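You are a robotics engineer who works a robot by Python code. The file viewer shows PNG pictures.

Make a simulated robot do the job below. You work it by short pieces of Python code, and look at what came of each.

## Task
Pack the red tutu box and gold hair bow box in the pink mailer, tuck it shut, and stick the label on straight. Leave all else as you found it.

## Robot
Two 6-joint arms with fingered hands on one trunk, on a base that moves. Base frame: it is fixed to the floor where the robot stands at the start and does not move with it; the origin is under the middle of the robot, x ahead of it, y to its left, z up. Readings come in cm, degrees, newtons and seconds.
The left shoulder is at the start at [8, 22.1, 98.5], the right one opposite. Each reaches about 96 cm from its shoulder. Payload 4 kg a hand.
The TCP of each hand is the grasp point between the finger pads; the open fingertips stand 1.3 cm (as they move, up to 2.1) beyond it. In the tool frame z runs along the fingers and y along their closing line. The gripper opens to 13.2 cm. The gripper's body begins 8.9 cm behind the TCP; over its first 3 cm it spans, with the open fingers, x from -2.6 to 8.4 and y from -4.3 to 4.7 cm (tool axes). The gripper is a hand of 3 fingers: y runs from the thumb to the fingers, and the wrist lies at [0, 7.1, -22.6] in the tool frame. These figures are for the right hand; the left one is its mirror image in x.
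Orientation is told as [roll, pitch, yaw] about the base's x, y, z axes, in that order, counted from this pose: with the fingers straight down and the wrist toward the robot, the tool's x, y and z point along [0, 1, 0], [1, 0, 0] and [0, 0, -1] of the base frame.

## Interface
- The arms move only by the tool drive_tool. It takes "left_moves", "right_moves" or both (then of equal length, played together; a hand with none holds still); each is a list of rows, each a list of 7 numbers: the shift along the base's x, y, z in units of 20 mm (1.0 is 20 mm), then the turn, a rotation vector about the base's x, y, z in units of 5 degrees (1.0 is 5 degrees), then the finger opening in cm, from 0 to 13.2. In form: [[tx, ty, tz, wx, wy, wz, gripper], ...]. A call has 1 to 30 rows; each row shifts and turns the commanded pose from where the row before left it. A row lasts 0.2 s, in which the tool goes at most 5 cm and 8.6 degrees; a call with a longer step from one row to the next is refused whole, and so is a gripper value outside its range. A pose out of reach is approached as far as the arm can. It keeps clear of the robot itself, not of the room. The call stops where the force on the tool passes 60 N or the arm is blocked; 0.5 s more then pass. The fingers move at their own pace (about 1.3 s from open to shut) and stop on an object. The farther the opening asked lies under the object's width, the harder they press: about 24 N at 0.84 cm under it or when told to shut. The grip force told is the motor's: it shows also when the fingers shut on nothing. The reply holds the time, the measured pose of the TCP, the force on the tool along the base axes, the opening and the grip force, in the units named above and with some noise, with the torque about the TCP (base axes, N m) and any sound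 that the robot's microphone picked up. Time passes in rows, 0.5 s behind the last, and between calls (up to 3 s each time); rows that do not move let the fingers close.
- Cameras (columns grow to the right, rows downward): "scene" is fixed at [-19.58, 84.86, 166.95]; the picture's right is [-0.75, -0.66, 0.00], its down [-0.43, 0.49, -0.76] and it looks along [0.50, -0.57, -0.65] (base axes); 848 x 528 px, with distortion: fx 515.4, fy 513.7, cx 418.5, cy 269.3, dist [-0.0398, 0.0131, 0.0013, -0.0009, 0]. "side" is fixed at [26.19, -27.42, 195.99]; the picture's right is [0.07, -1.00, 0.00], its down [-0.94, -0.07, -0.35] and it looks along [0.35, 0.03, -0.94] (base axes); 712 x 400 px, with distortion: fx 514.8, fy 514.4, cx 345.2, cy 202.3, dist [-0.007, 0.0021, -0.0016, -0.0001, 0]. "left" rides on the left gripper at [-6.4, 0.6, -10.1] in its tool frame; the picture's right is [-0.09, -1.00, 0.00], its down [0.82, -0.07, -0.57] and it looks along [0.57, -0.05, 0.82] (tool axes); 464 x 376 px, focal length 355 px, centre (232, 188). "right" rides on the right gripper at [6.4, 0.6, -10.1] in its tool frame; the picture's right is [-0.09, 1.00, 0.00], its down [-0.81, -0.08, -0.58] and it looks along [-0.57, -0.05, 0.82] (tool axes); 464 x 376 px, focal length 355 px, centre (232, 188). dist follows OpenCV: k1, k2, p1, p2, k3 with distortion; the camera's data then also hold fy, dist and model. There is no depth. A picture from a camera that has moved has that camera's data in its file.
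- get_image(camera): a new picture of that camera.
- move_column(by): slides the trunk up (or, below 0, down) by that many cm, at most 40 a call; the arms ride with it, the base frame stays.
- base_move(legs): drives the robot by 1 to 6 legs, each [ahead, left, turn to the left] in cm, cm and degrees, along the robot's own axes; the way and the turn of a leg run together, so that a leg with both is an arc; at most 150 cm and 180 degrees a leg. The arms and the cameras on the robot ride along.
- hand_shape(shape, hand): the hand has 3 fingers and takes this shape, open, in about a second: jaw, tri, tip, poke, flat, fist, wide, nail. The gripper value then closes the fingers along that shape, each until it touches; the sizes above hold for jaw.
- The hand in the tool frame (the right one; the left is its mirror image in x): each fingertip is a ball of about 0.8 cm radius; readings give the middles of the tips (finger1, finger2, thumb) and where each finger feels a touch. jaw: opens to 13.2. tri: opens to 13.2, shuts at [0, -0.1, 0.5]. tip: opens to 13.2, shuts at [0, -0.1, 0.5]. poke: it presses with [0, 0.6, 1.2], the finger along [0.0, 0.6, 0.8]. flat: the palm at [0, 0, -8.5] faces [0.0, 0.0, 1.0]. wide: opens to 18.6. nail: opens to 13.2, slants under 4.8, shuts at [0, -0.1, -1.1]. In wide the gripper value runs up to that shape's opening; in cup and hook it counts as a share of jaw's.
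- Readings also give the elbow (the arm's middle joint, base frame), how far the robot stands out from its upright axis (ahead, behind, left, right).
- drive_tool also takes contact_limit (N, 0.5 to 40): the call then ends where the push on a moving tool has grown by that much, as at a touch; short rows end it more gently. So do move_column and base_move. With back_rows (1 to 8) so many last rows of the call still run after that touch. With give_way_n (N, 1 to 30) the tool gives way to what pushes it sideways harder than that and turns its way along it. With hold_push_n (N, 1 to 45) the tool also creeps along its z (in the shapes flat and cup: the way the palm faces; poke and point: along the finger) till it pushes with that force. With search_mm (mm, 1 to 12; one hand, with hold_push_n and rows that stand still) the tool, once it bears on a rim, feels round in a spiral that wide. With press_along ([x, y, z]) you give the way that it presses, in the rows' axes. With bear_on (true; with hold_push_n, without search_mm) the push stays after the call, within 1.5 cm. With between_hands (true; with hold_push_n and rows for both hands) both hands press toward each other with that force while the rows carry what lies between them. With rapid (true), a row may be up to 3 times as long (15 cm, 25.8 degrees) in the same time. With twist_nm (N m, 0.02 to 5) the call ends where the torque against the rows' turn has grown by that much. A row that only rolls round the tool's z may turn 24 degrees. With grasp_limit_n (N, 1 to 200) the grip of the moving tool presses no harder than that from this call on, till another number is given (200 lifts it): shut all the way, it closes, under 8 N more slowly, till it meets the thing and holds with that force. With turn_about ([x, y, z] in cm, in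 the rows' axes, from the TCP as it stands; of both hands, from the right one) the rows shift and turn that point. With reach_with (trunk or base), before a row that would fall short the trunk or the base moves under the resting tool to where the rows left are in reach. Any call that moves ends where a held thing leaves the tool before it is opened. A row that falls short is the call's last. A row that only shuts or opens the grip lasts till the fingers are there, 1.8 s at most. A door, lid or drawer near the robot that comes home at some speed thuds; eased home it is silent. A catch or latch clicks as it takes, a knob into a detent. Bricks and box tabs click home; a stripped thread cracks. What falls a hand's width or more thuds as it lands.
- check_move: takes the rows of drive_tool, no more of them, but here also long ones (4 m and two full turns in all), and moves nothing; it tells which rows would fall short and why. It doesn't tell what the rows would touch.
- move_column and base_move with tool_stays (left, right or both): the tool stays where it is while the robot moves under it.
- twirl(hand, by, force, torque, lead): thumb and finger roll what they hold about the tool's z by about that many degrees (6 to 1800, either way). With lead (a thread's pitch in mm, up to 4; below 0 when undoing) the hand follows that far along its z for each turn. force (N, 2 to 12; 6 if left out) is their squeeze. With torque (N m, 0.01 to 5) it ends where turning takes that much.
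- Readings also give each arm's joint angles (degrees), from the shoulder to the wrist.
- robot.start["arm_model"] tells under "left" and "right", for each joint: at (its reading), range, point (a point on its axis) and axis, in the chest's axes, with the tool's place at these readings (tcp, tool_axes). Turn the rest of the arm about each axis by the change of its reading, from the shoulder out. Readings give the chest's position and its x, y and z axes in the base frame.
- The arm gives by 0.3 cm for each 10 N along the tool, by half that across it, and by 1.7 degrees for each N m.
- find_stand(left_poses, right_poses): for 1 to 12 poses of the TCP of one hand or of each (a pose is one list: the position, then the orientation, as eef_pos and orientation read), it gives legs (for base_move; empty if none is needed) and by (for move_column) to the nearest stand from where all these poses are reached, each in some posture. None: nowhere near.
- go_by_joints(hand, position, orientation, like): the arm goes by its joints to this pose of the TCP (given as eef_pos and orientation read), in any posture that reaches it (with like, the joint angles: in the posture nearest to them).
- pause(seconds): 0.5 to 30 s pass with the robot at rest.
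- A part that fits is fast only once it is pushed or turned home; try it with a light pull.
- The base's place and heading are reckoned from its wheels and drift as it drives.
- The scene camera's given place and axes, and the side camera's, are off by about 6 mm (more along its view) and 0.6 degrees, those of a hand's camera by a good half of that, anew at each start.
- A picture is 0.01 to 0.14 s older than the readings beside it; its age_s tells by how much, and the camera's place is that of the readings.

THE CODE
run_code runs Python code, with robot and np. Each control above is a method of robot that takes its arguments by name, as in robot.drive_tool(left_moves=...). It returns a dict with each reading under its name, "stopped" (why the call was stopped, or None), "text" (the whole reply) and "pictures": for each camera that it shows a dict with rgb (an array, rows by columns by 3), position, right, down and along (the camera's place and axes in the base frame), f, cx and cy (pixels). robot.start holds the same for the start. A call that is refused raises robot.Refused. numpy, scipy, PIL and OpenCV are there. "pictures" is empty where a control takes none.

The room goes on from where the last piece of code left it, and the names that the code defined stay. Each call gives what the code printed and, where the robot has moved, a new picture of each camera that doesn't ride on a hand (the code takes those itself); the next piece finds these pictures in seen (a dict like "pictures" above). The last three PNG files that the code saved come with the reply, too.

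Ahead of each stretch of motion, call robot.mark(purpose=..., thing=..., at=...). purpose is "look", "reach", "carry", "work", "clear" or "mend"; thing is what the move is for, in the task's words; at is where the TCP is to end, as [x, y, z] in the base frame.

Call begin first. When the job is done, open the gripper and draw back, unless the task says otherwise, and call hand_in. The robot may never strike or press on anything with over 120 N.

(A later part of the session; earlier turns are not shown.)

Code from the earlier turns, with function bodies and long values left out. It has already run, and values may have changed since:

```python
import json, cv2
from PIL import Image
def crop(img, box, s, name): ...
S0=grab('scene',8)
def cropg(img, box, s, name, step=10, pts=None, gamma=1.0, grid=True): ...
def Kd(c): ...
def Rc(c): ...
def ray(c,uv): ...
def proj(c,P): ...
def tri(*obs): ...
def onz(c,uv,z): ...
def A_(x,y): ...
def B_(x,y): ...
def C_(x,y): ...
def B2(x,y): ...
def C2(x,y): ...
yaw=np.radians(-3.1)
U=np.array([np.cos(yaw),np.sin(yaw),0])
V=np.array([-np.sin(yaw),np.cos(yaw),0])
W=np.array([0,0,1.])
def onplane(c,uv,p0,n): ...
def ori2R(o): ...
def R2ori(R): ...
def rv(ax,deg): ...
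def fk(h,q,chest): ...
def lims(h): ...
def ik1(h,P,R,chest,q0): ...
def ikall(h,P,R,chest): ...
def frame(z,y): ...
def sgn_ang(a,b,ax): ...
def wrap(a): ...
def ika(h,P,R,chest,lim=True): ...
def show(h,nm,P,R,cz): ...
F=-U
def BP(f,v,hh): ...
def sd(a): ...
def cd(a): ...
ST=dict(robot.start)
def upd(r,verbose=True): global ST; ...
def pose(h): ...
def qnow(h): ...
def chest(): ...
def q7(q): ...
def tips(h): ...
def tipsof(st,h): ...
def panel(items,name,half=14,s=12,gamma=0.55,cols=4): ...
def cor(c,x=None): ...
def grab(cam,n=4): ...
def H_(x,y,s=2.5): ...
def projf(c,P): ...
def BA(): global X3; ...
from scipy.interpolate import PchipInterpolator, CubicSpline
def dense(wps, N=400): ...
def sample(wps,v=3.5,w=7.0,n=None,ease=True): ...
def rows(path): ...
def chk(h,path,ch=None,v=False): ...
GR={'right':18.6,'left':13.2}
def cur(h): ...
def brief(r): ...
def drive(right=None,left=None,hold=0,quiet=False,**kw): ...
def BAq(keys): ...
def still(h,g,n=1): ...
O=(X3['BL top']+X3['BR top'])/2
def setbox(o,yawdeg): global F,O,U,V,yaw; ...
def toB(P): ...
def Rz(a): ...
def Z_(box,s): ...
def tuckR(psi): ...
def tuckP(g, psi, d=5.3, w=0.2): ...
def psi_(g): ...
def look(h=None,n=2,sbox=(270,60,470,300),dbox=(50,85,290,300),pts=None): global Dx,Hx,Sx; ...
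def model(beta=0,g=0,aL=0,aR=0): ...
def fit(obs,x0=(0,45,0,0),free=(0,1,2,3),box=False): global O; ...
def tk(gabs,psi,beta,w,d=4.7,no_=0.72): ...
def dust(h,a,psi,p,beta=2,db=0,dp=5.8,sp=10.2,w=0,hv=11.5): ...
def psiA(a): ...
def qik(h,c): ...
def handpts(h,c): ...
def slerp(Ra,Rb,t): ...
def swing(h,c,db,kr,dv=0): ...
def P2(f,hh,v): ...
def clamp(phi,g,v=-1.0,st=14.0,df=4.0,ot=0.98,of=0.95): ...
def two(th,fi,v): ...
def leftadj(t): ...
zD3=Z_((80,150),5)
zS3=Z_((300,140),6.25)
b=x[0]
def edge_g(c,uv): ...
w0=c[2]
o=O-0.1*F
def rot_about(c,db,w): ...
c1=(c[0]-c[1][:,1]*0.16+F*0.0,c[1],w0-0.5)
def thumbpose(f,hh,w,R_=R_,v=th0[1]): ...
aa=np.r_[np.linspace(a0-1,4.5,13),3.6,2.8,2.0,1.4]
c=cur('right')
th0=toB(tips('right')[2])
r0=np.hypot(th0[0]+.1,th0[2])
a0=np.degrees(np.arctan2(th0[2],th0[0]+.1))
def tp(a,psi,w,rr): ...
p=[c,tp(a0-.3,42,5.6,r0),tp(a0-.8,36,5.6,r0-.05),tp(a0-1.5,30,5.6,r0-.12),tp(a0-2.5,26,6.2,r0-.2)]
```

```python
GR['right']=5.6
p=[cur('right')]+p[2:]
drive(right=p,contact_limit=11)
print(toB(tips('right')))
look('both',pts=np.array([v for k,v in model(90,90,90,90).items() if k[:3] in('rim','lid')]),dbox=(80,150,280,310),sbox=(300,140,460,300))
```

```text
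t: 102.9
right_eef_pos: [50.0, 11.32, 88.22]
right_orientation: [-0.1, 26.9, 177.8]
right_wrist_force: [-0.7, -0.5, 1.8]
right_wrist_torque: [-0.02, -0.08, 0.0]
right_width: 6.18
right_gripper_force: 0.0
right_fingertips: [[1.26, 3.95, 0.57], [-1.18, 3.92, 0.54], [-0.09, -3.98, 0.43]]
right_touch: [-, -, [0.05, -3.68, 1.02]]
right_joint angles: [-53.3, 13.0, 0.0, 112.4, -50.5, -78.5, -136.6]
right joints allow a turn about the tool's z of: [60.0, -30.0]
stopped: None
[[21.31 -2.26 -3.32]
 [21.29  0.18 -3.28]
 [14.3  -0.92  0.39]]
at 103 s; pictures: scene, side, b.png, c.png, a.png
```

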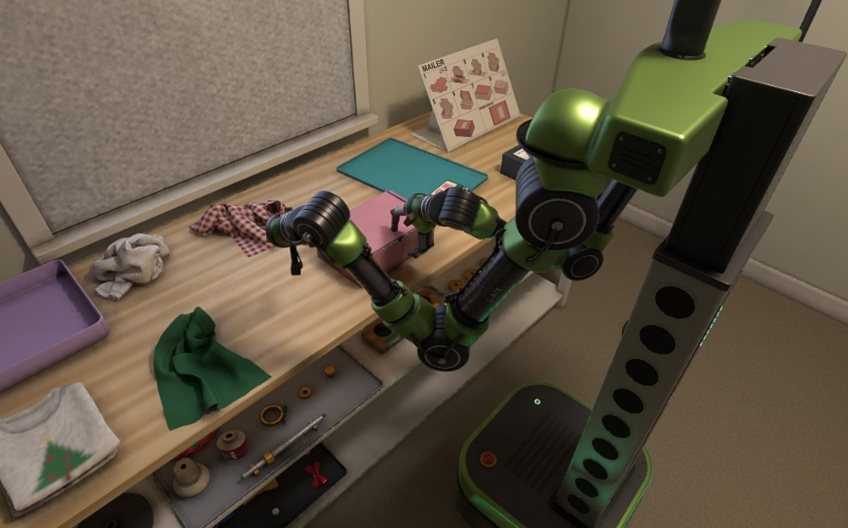

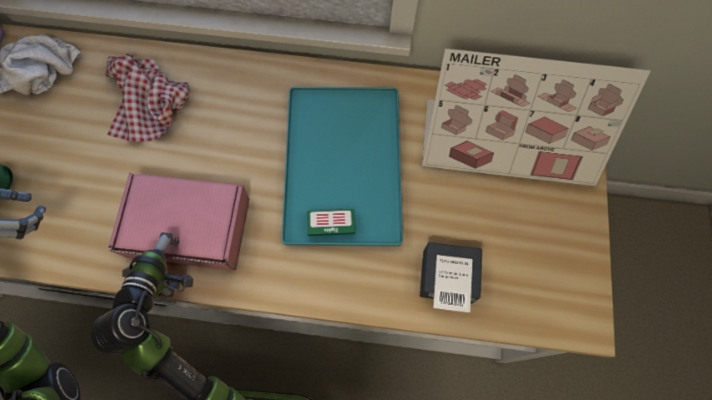

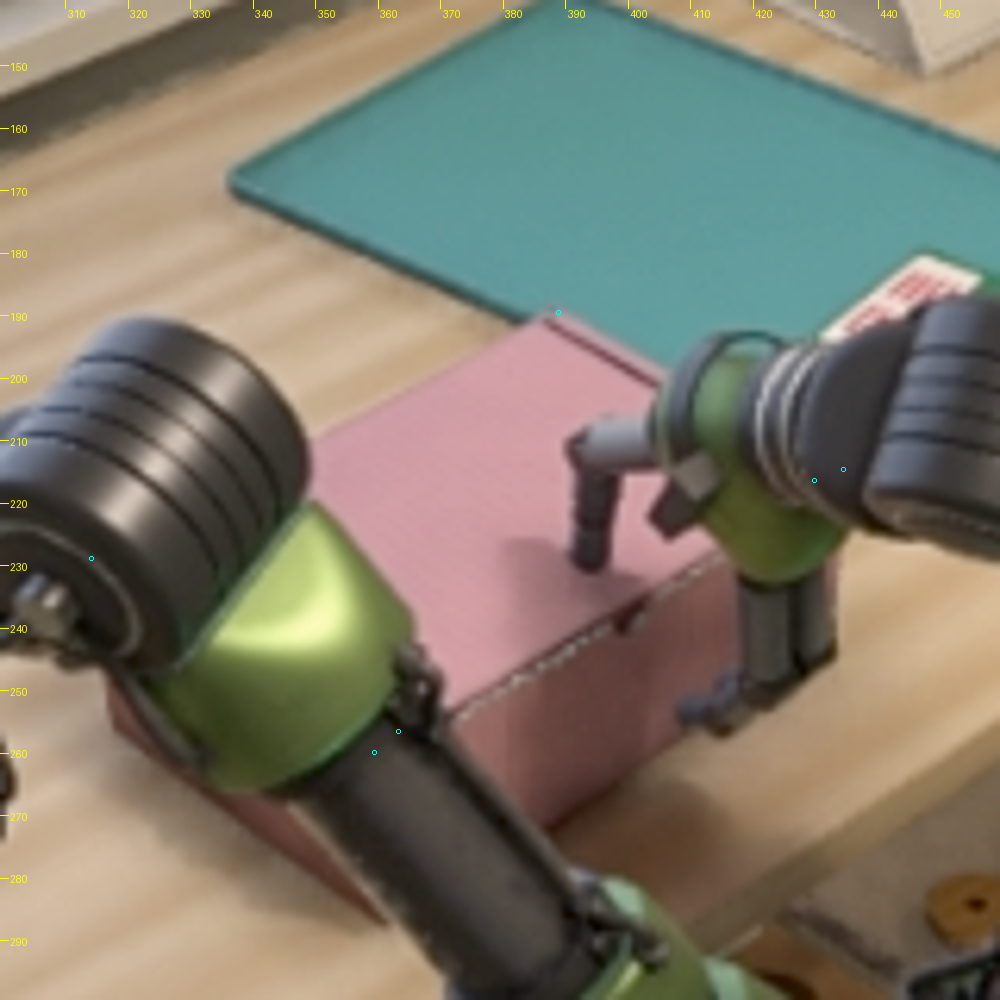

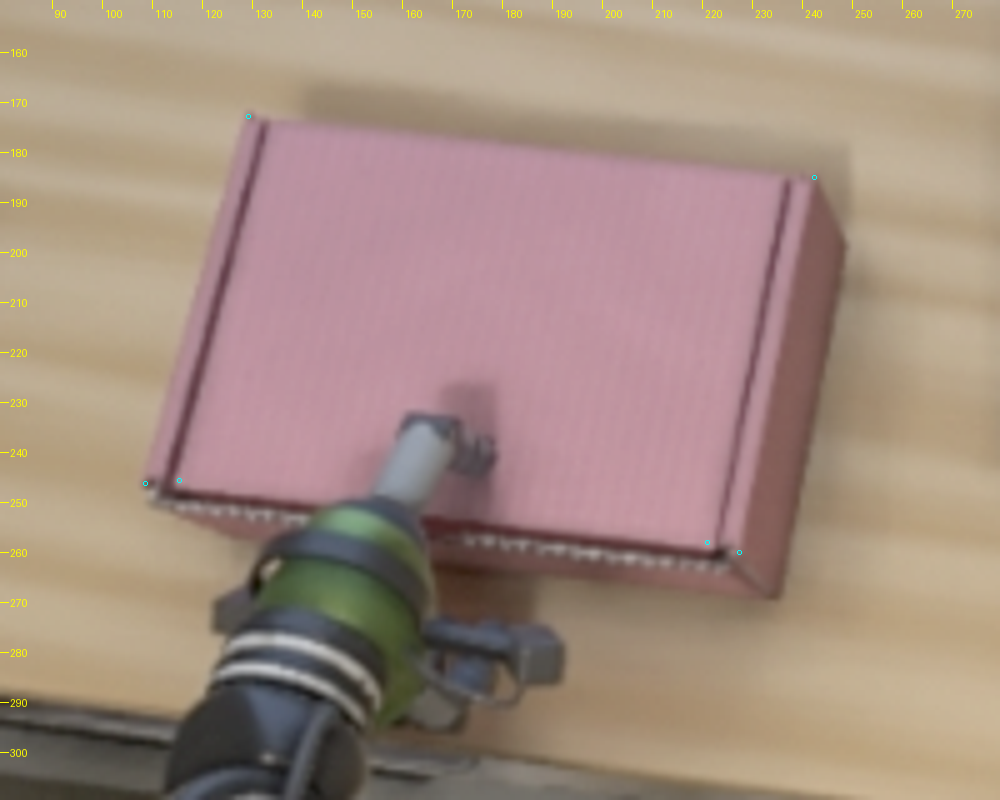

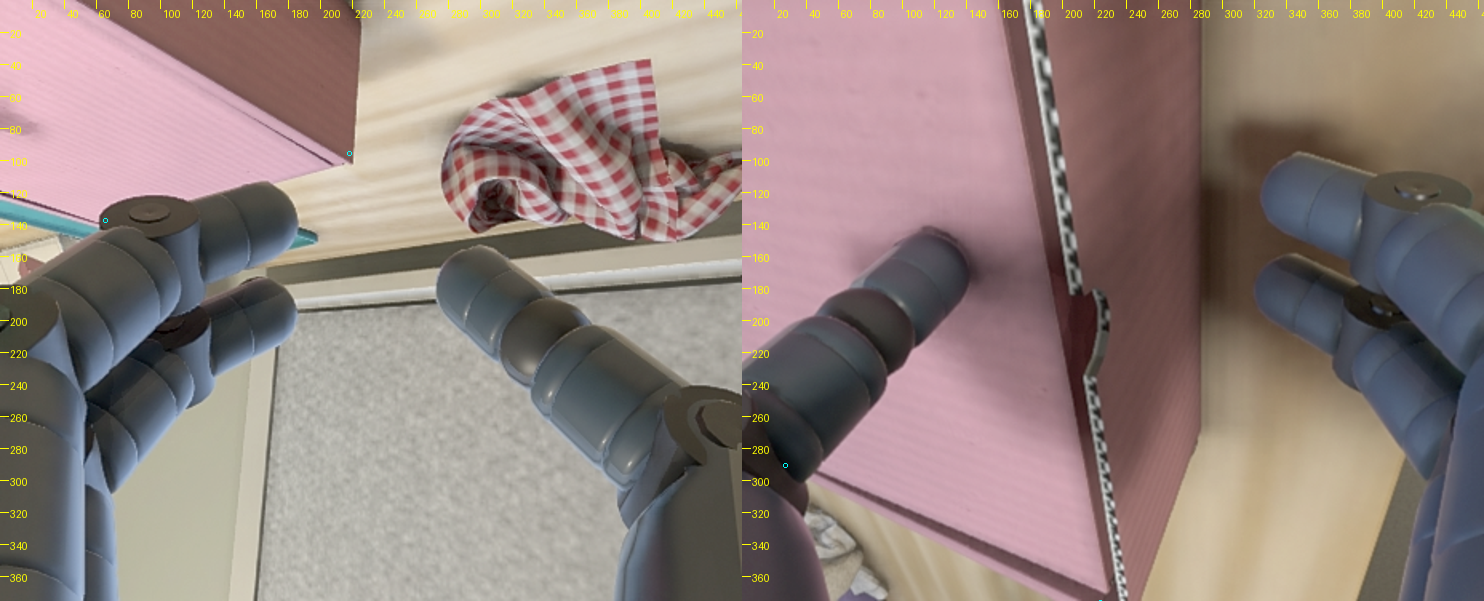

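```python
c=cur('right');R_=c[1];w0=c[2]
p=[c]
ws=np.r_[np.arange(w0-.45,2.5,-.45)]
for i,w in enumerate(ws): p.append((c[0]-R_[:,1]*(w0-w)/2-W*min(0.25,0.06*(i+1)),R_,w))
print(ws)
robot.mark(purpose='work',thing='front wall of the pink mailer',at=p[-1][0].tolist())
drive(right=p,hold=3,contact_limit=14,grasp_limit_n=8)
print(toB(tips('right')))
look('both',pts=np.array([v for k,v in model(90,90,90,90).items() if k[:3] in('rim','lid')]),dbox=(80,150,280,310),sbox=(300,140,460,300))
```

```text
[5.75 5.3  4.85 4.4  3.95 3.5  3.05 2.6 ]
t: 106.0
right_eef_pos: [51.41, 11.15, 88.85]
right_orientation: [-0.1, 26.7, 177.8]
right_wrist_force: [-2.9, -0.6, 3.7]
right_mean force: [-2.11, -0.38, 3.71]
right_wrist_torque: [-0.03, -0.07, -0.03]
right_width: 2.42
right_gripper_force: 0.9
right_fingertips: [[1.13, 1.97, 0.5], [-1.18, 1.87, 0.48], [0.02, -1.81, 0.32]]
right_touch: [-, [-1.19, 1.19, 0.78], [0.14, -1.86, 1.3]]
right_joint angles: [-51.5, 14.6, 0.0, 111.1, -49.2, -77.7, -137.9]
right joints allow a turn about the tool's z of: [60.0, -30.0]
stopped: None
[[18.16 -2.25 -1.73]
 [18.08  0.06 -1.66]
 [14.86 -1.15  0.13]]
at 106 s; pictures: scene, side, b.png, c.png, a.png
```

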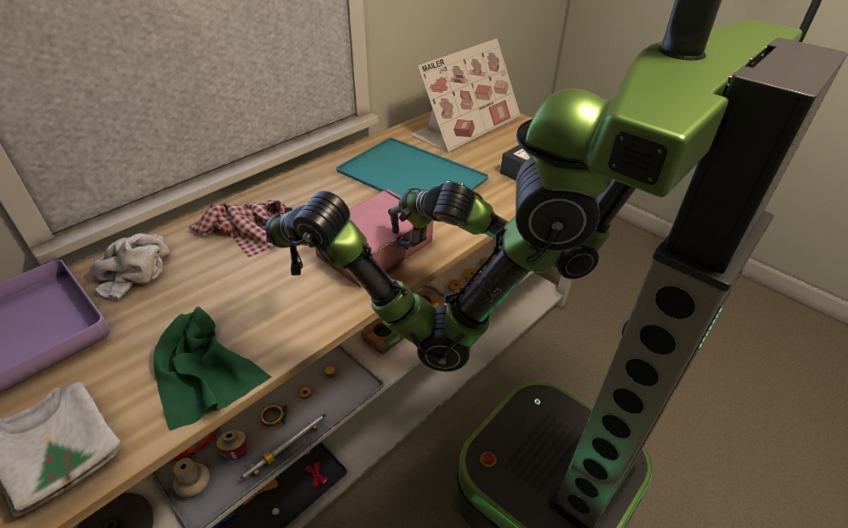

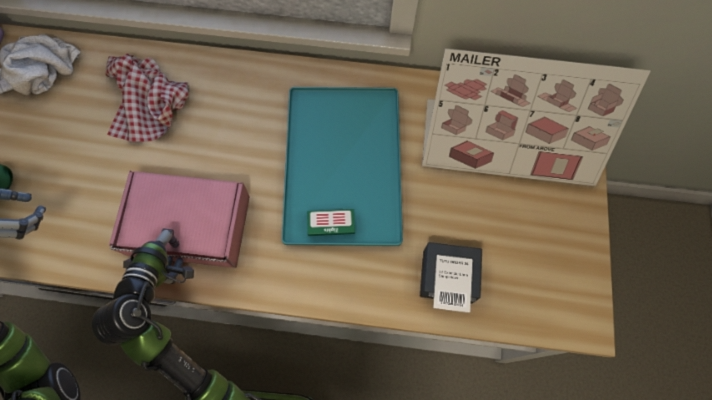

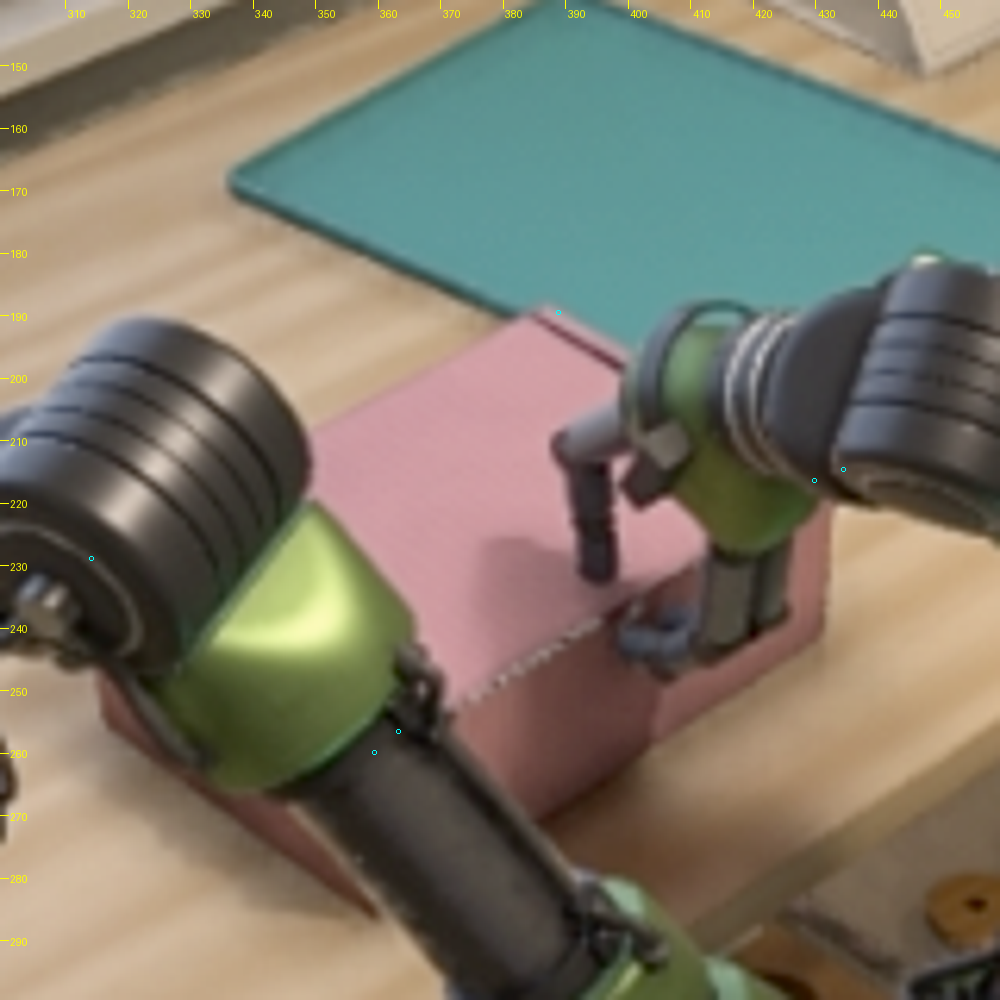

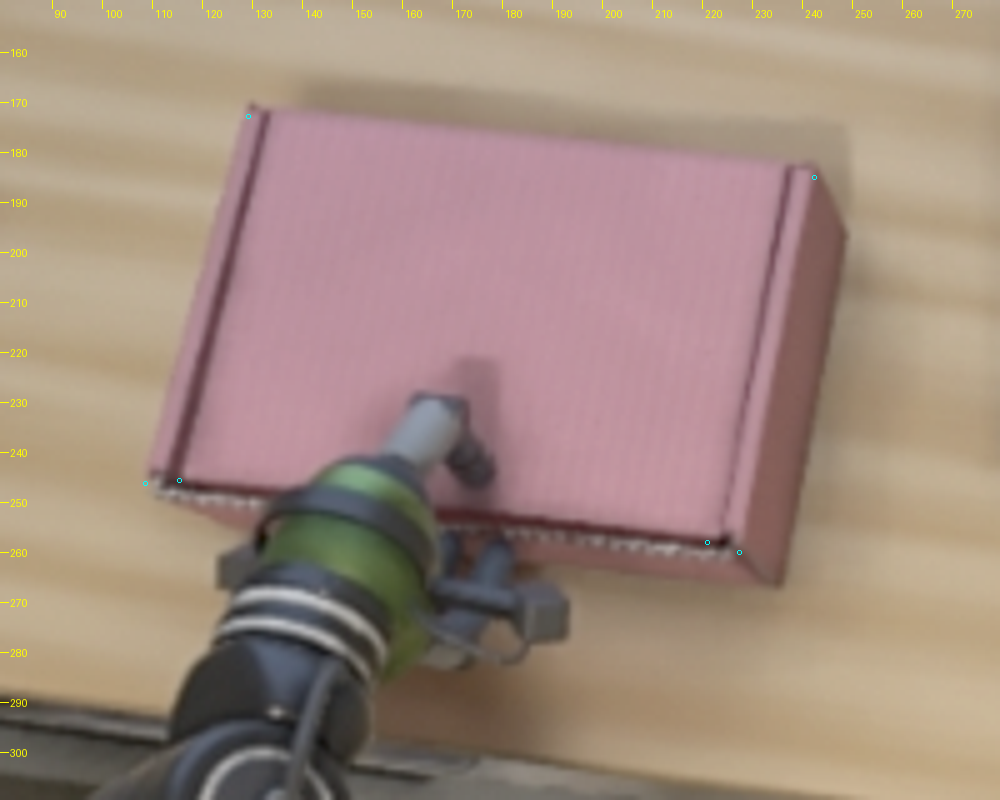

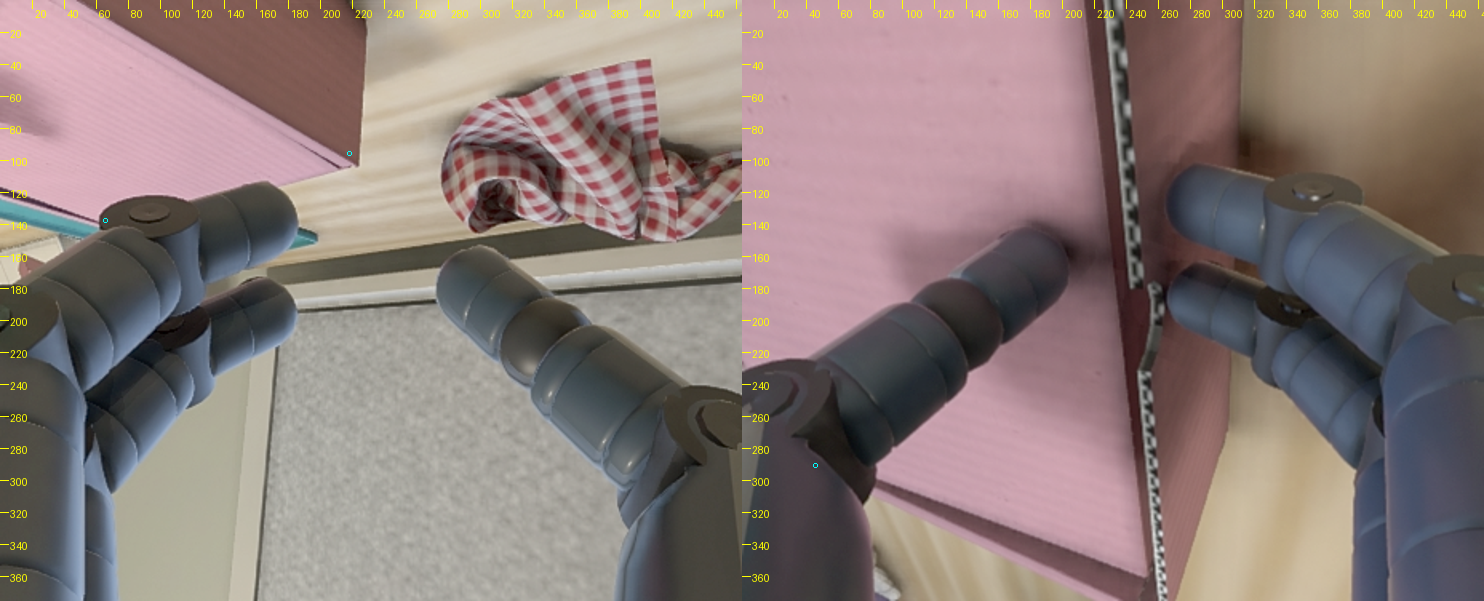

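```python
c=cur('right');R_=c[1];w0=c[2]
p=[c]+[(c[0]-W*0.15*i,R_,w0) for i in range(1,6)]
drive(right=p,hold=2,contact_limit=10)
print(toB(tips('right')))
c=cur('right')
p=[c,(c[0]+U*0.12,R_,w0-.35),(c[0]+U*0.25,R_,w0-.7),(c[0]+U*0.33,R_,w0-.7)]
drive(right=p,hold=3,contact_limit=12,grasp_limit_n=10)
print(toB(tips('right')))
look('both',pts=np.array([v for k,v in model(90,90,90,90).items() if k[:3] in('rim','lid')]),dbox=(80,150,280,310),sbox=(300,140,460,300))
```

```text
t: 107.2
right_eef_pos: [51.45, 11.23, 88.86]
right_orientation: [-0.1, 26.9, 177.7]
right_wrist_force: [-1.3, 0.1, 1.3]
right_wrist_torque: [0.02, -0.03, 0.05]
right_width: 2.66
right_gripper_force: 0.1
right_fingertips: [[1.13, 1.97, 0.5], [-1.24, 2.06, 0.47], [0.01, -2.34, 0.4]]
right_touch: [-, -, [0.04, -2.37, 1.38]]
right_joint angles: [-51.6, 14.4, 0.0, 111.2, -49.4, -77.5, -137.7]
right joints allow a turn about the tool's z of: [60.0, -30.0]
stopped in row 4 (right hand): the held thing left the tool; the commanded pose is now the measured one
stopped: stopped in row 4 (right hand): the held thing left the tool; the commanded pose is now the measured one
[[18.12 -2.17 -1.72]
 [18.21  0.2  -1.73]
 [14.32 -1.06  0.32]]
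t: 109.0
right_eef_pos: [51.68, 11.17, 89.12]
right_orientation: [-0.2, 27.0, 177.8]
right_wrist_force: [-2.9, 0.0, 5.2]
right_mean force: [-2.64, -0.65, 4.23]
right_wrist_torque: [0.02, -0.07, -0.04]
right_width: 1.71
right_gripper_force: 1.7
right_fingertips: [[1.19, 1.51, 0.53], [-1.21, 1.64, 0.47], [-0.01, -1.53, 0.22]]
right_touch: [[1.09, 0.73, 0.8], -, [0.11, -1.68, 1.31]]
right_joint angles: [-51.3, 14.8, 0.0, 110.9, -49.2, -77.3, -137.9]
right joints allow a turn about the tool's z of: [60.0, -30.0]
stopped: None
[[17.46 -2.28 -1.29]
 [17.6   0.12 -1.28]
 [14.89 -1.08  0.37]]
at 109 s; pictures: scene, side, b.png, c.png, a.png
```

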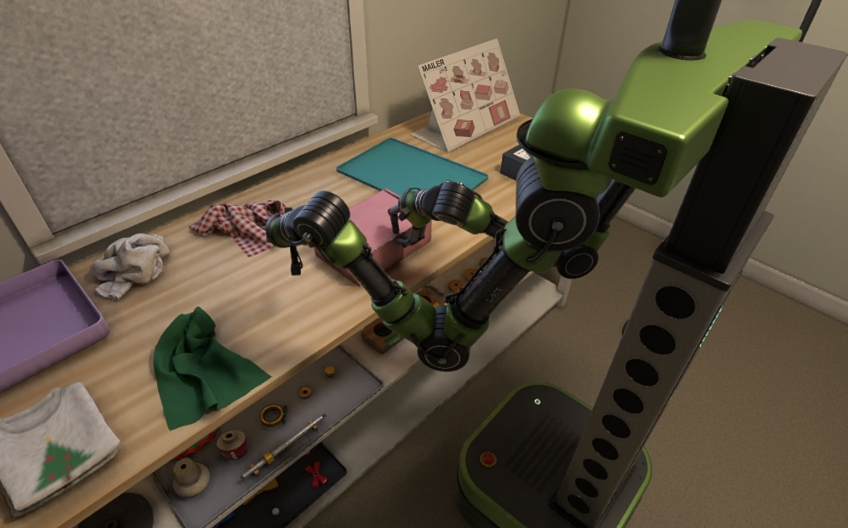

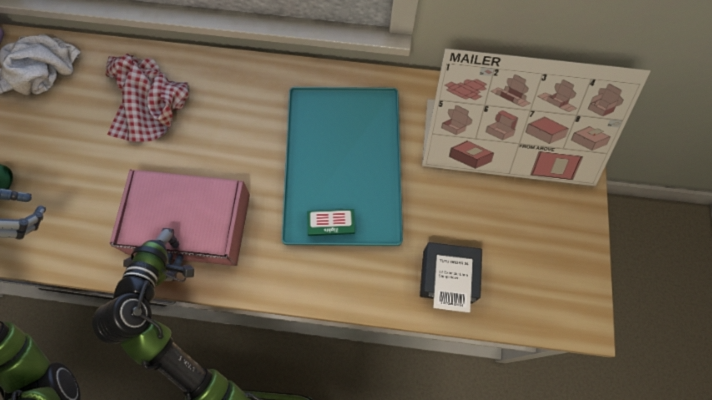

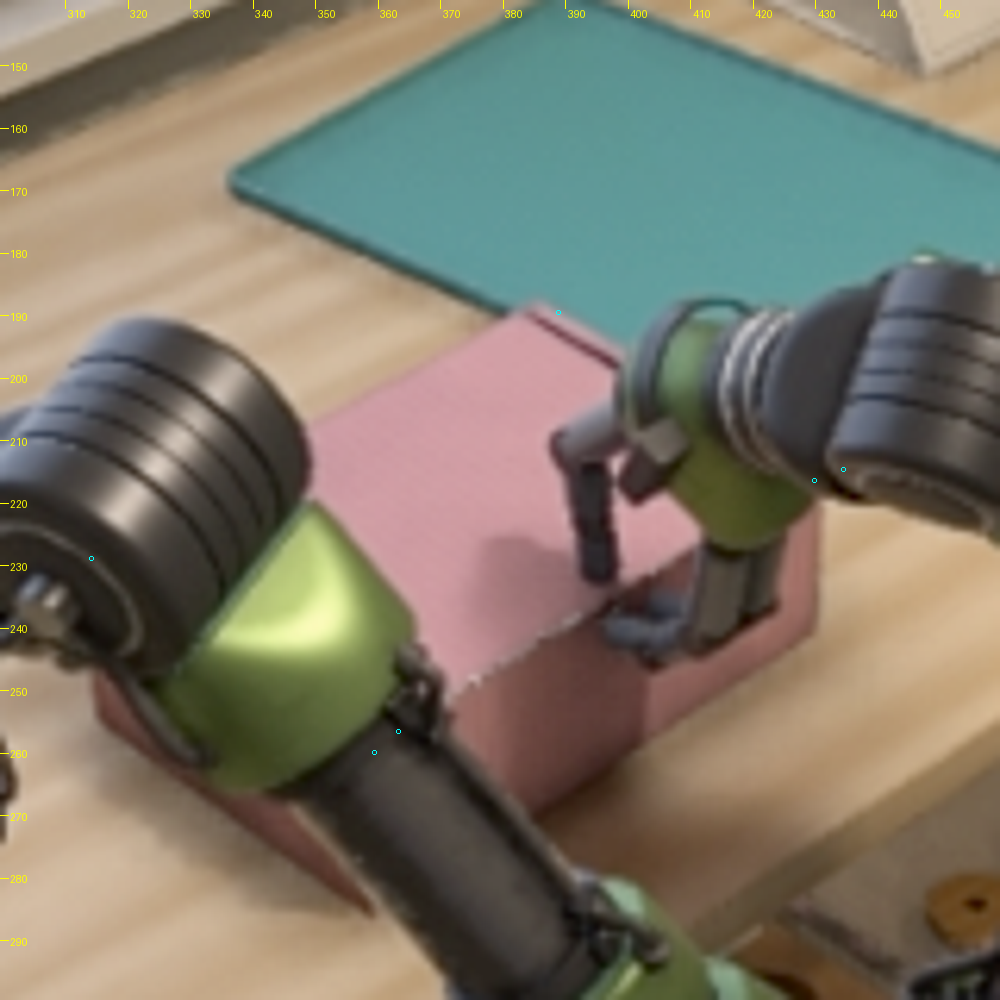

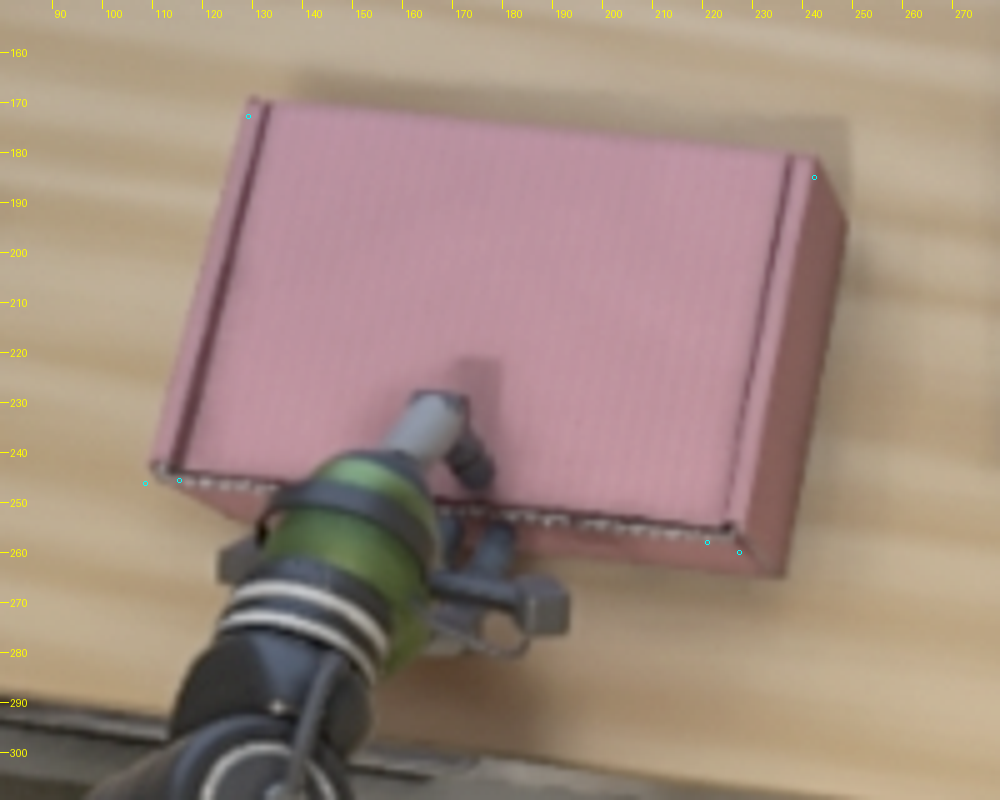

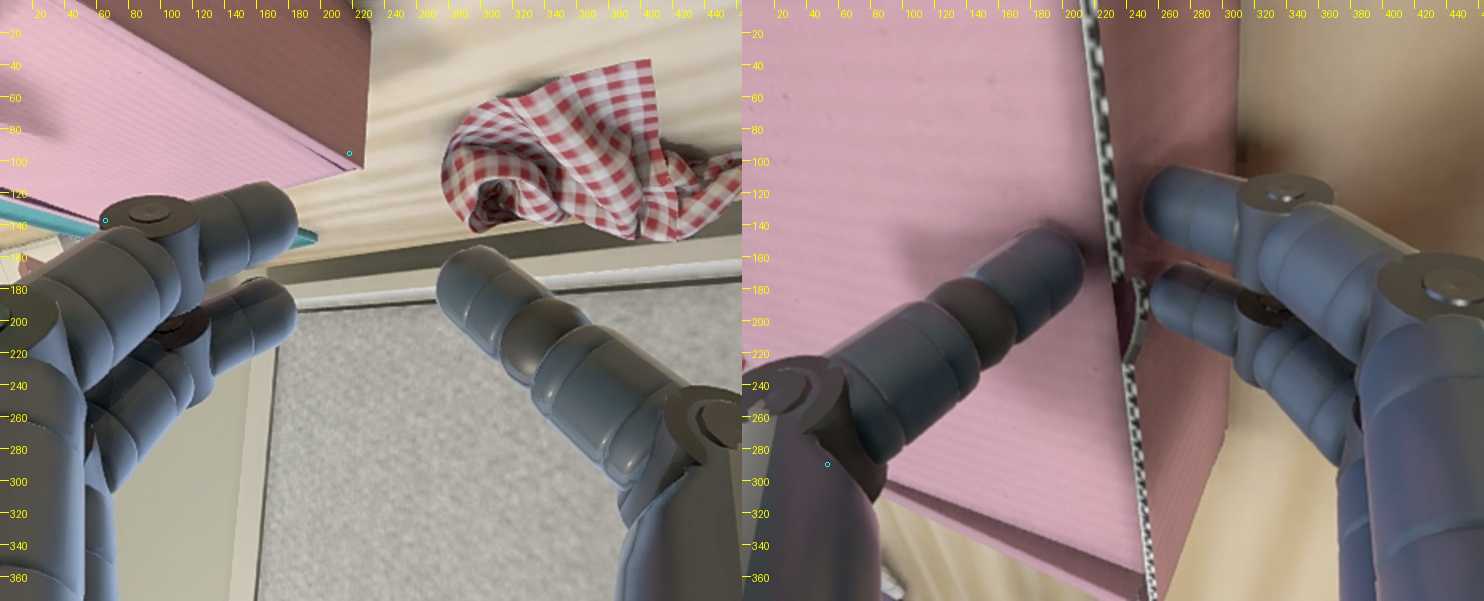

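```python
c=cur('right');R_=c[1]
robot.mark(purpose='clear',thing='pink mailer',at=(c[0]+[-1,0,13]).tolist())
p=[c,(c[0]+0.2*W+0.1*F,R_,2.6),(c[0]+0.7*W+0.4*F,R_,3.4),(c[0]+1.2*W+0.6*F,R_,3.4)]
r=drive(right=p,quiet=True)
print(toB(tips('right')),ST['right_width'])
upd(robot.move_column(by=12),False);print(ST['stopped'],chest(),ST['right_eef_pos'],ST['left_eef_pos'])
look('both',n=4,pts=np.array([v for k,v in model(90,90,90,90).items() if k[:3] in('rim','lid')]),dbox=(80,150,280,310),sbox=(300,140,460,300))
for yw in (0,15,30):
  for nm,P_,pt in (('pick',(44.6,-48.2,87.6),12),('put',BP(12.5,0,2.2),30)):
    z_=Rz(yw-2.5)@np.array([cd(pt),0,-sd(pt)]);show('right','%s yw%d'%(nm,yw),P_,frame(z_,W),chest()[2])
```

```text
stopped: None
[[18.92 -2.23 -0.84]
 [18.93  0.14 -0.82]
 [14.41 -1.09  1.45]] 3.36
None [  0.27   0.09 136.31] [51.24, 11.31, 101.97] [55.94, 37.47, 112.01]
pick yw0       136.31 [[58, -13, 109, -149, 75, 123], [58, -13, 109, 31, -75, -57]] elbow [  6. -18.  99.]
put yw0        136.31 [[-48, 15, 94, 165, 96, -133], [-48, 15, 94, -15, -96, 47]] elbow [ 17. -12. 101.]
pick yw15      136.31 [[62, -5, 102, -144, 86, 107], [62, -5, 102, 36, -86, -73]] elbow [  8. -22.  99.]
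put yw15       136.31 [[-44, 11, 100, 170, 93, -151], [-44, 11, 100, -10, -93, 29]] elbow [ 16. -14. 100.]
pick yw30      136.31 [[63, 3, 94, -142, 95, 94], [63, 3, 94, 38, -95, -86]] elbow [ 11. -27.  99.]
put yw30       136.31 [[-39, 9, 102, 176, 92, -170], [-39, 9, 102, -4, -92, 10]] elbow [ 15. -16. 100.]
at 112 s; pictures: scene, side, b.png, c.png, a.png
```

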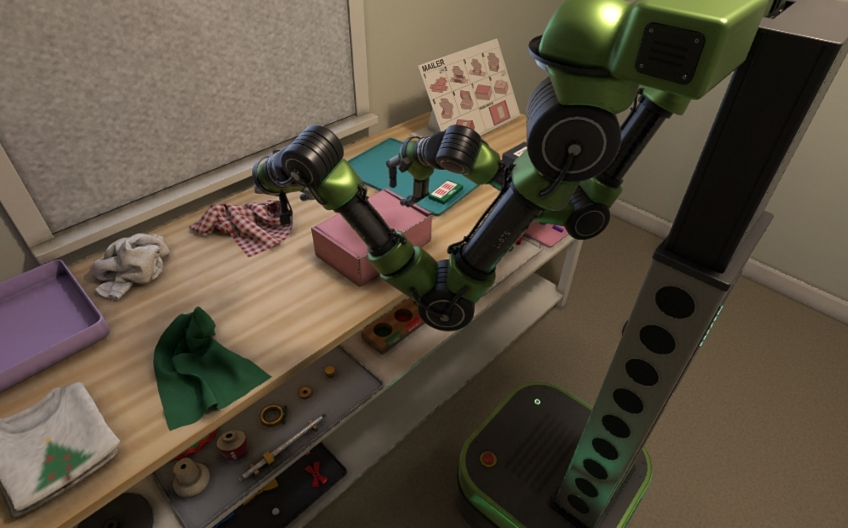

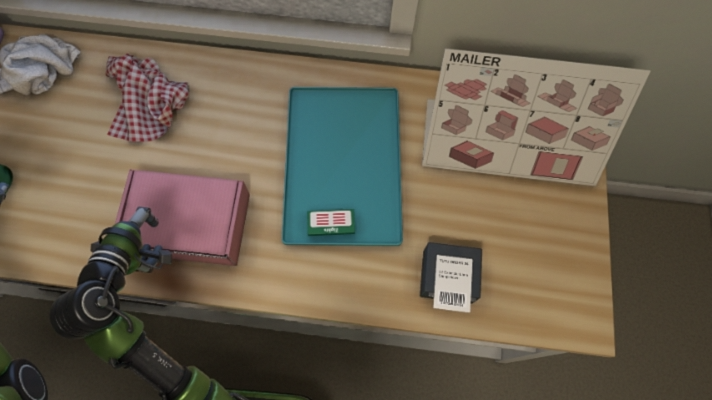

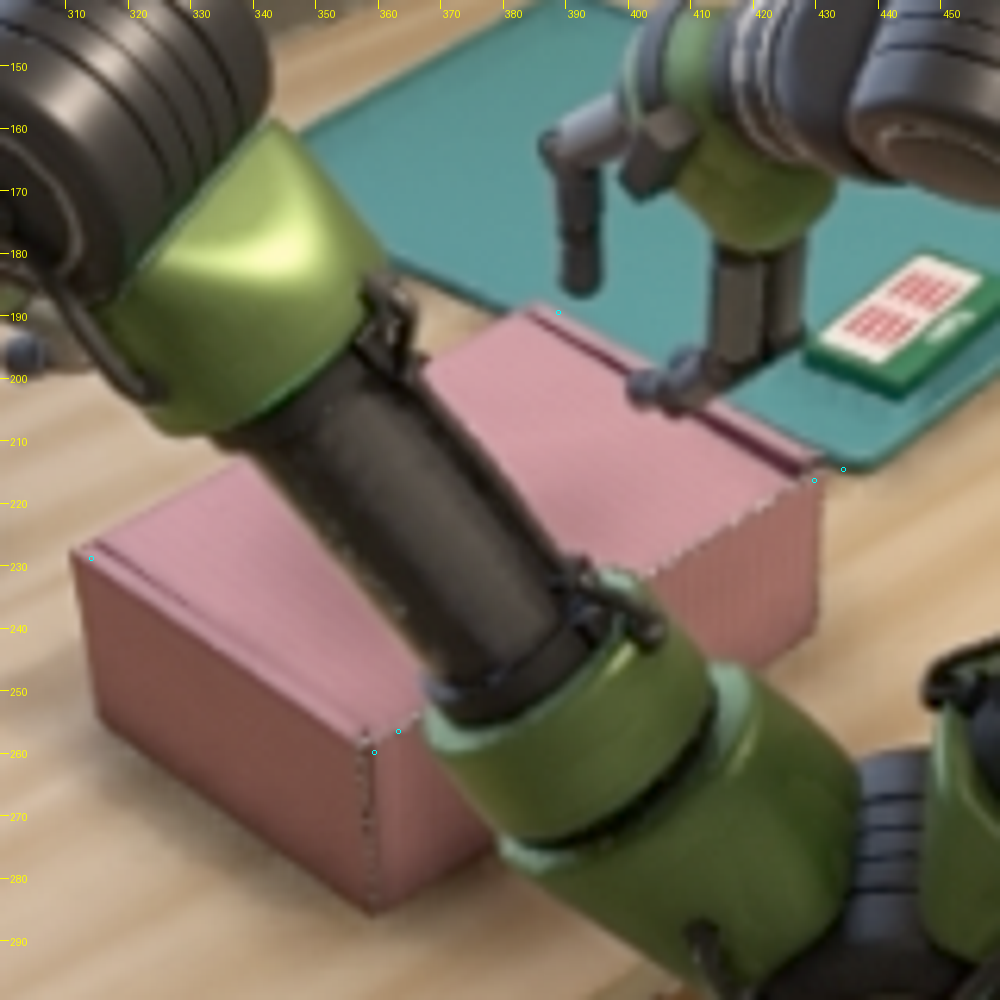

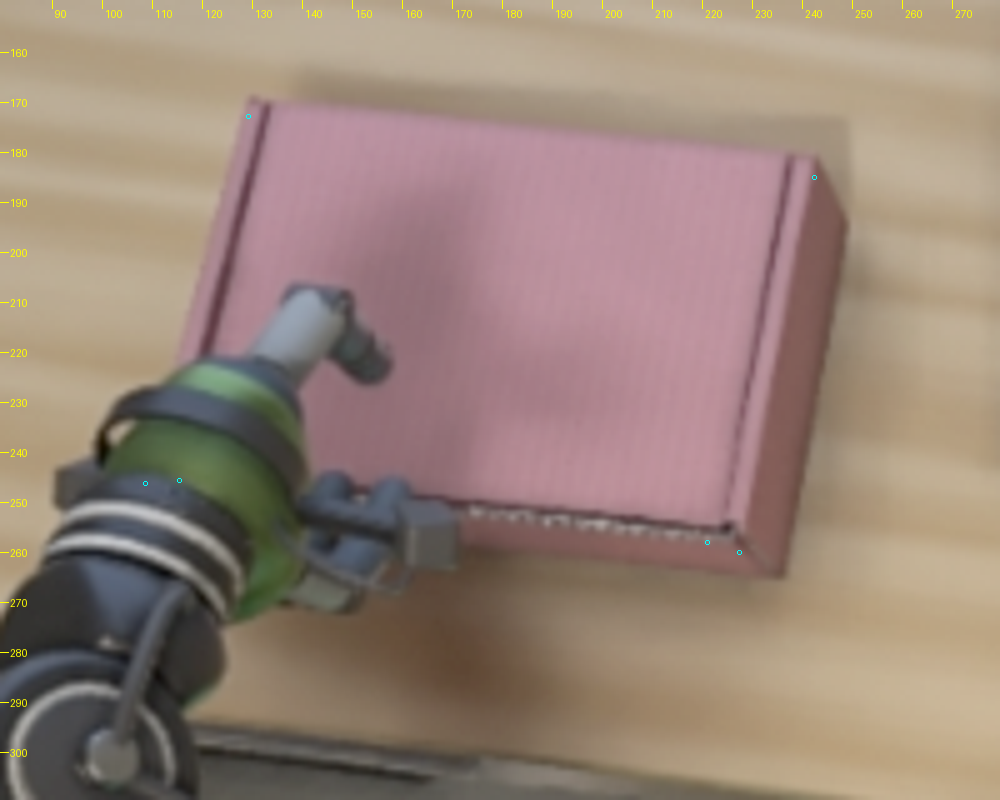

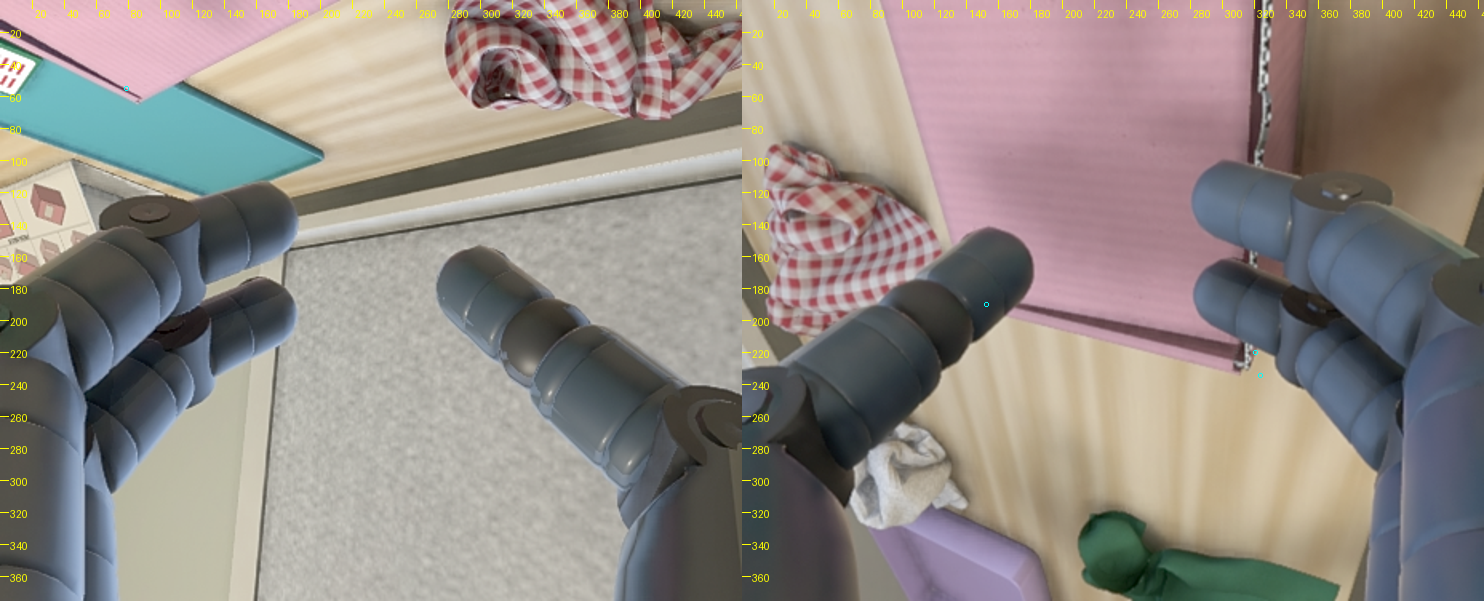

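```python
Dc=grab('side',12)
src=np.float32([[410+178/5-.5,35+70/5-.5],[410+1203/5-.5,35+178/5-.5],[410+930/5-.5,35+753/5-.5],[410+62/5-.5,35+655/5-.5]])
Pb1=onz(cor(Dc),src[3],80.4);Pb2=onz(cor(Dc),src[2],80.4);print(Pb1,Pb2,np.linalg.norm(Pb1-Pb2))
Pt=tri((cor(Dc),src[0]),(cor(S0),(400+110/6-.5,30+212/6-.5)))[0];print(Pt,np.linalg.norm(Pt-Pb1))
Wd=1400;Hd=int(Wd*np.linalg.norm(Pt-Pb1)/np.linalg.norm(Pb1-Pb2))
M=cv2.getPerspectiveTransform(src,np.float32([[0,0],[Wd,0],[Wd,Hd],[0,Hd]]))
im=cv2.warpPerspective(Dc['rgb'],M,(Wd,Hd),flags=cv2.INTER_CUBIC)
Image.fromarray((255*(im/255.)**.7).astype(np.uint8)).save('a.png')
```

```text
[ 79.61 -42.2   80.4 ] [ 77.69 -84.27  80.4 ] 42.10855310932658
[ 94.28 -42.89 106.83] 30.23360350360198
at 112 s; pictures: a.png
```

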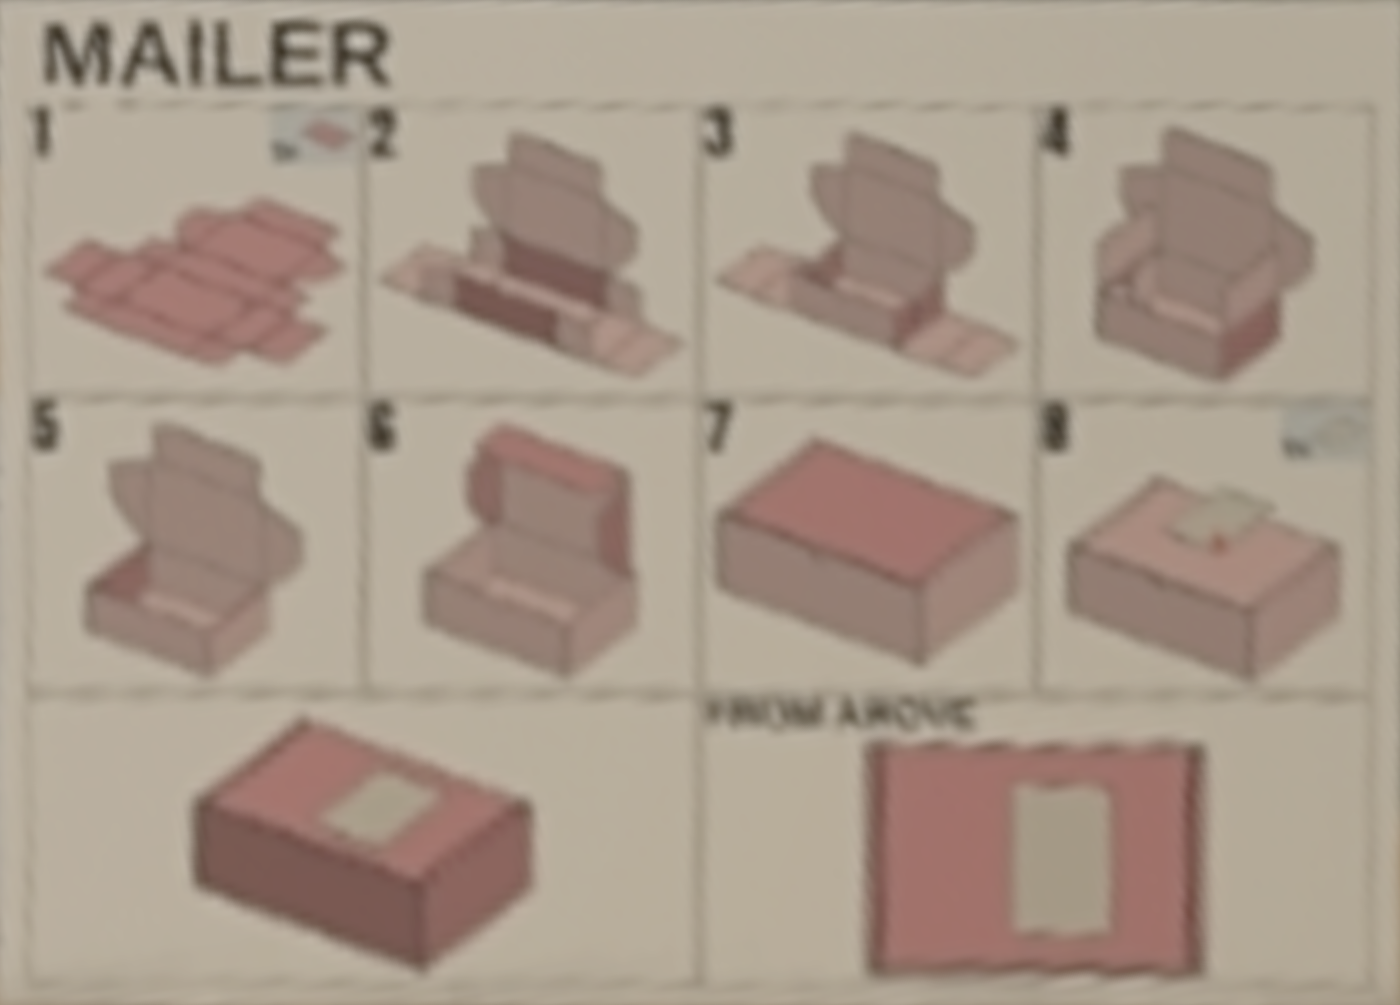

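```python
x=fit([(Dx,'rimBR',zD3(818,158)),(Dx,'rimBL',zD3(251,97)),(Dx,'rimFR',zD3(744,528)),(Sx,'rimFR',zS3(826,459)),(Sx,'rimBL',zS3(71,549)),(Sx,'rimBR',zS3(543,303)),(Sx,'rimFL',zS3(360,738))],x0=(92,90,90,90),free=(),box=True)
print(O,np.degrees(yaw))
lab=np.array([onz(cor(Dc),C2(*xy),X3['lab NL'][2]) for xy in [(367,296),(728,340),(703,878),(332,830)]]);print(lab)
ly=np.degrees(np.arctan2(*(lab[0]+lab[1]-lab[2]-lab[3])[[1,0]]));print(ly,np.linalg.norm(lab[0]-lab[3]),np.linalg.norm(lab[0]-lab[1]))
Ul=np.array([cd(ly),sd(ly),0]);Nm=(lab[2]+lab[3])/2
def labR(pt,yw): return frame(Rz(yw)@np.array([cd(pt),0,-sd(pt)]),W)
Rk=labR(12,ly);Pk=Nm+1.2*Ul-Rk[:,2]*0.42
Ppre=Pk-4.5*Ul+0.6*W
qa=qnow('right');qb=qik('right',(Ppre,Rk));print(qa,qb)
qm=np.array([15,-2,120,-3,-72,-97])
sp=PchipInterpolator([0,.55,1],np.array([qa,qm,qb]))
wpr=[fk('right',sp(t),chest())[:2]+(3.4,) for t in np.linspace(0,1,12)]
wpr[0]=cur('right');wpr[-1]=(Ppre,Rk,3.4)
pr=sample(wpr,v=3.8,w=7.5);chk('right',pr)
for c_ in pr[::2]:
    hp=handpts('right',c_);print(c_[0].round(),'maxx',hp[:,0].max().round(1),'minz',hp[:,2].min().round(1),'wrist',hp[8].round())
print(robot.check_move(right_moves=rows(pr))['text'])
```

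```text
beta,g,aL,aR,dx,dy,dyaw [92.   90.   90.   90.    1.    0.03  0.2 ] res [-0.2 -0.3  0.4 -0.1  0.1  0.2 -0.2  0.1  0.8  0.1 -0.3  0.2 -0.3  0.5]
[69.07 11.69 89.24] -1.9085597493433035
[[ 55.59 -44.96  87.55]
 [ 55.22 -52.74  87.55]
 [ 43.66 -52.16  87.55]
 [ 44.06 -44.45  87.55]]
-2.6907955639978622 11.544547376130746 7.787664647017291
[ -51.9   15.2  112.3  -49.2  -79.  -139.1] [ 65.59 -16.13 113.41  33.73 -79.77 -63.8 ]
right rows 27 qmin [ -52.  -16.  112.  -49.  -80. -139.] qmax [ 66.  15. 120.  34. -72. -64.] margin [ 41.  50.  27. 115.  35.  33.] maxstep 5.7
[ 51.  11. 102.] maxx 53.7 minz 100.4 wrist [ 35.  12. 119.]
[ 54.   8. 101.] maxx 56.0 minz 99.6 wrist [ 37.   8. 119.]
[ 57.   2. 100.] maxx 59.3 minz 98.2 wrist [ 41.   1. 118.]
[59. -5. 99.] maxx 61.4 minz 97.1 wrist [ 44.  -6. 117.]
[ 60. -11.  98.] maxx 62.0 minz 96.2 wrist [ 45. -14. 115.]
[ 60. -17.  97.] maxx 61.8 minz 95.6 wrist [ 45. -20. 114.]
[ 59. -23.  96.] maxx 60.7 minz 95.0 wrist [ 43. -26. 113.]
[ 58. -28.  95.] maxx 58.8 minz 93.9 wrist [ 41. -32. 111.]
[ 56. -33.  94.] maxx 56.7 minz 92.8 wrist [ 38. -36. 110.]
[ 53. -37.  93.] maxx 54.4 minz 91.5 wrist [ 35. -40. 108.]
[ 50. -41.  92.] maxx 51.7 minz 90.1 wrist [ 31. -43. 106.]
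[ 47. -44.  91.] maxx 48.5 minz 88.7 wrist [ 28. -45. 104.]
[ 44. -46.  90.] maxx 45.0 minz 87.1 wrist [ 24. -47. 102.]
[ 41. -48.  88.] maxx 41.8 minz 85.6 wrist [ 20. -47. 100.]
every row is in reach
right fingertips at the last pose, as now bent (base frame): [[41.2, -47.1, 90.7], [41.0, -49.5, 90.7], [39.9, -48.2, 85.8]]
at 112 s; pictures: scene, side
```

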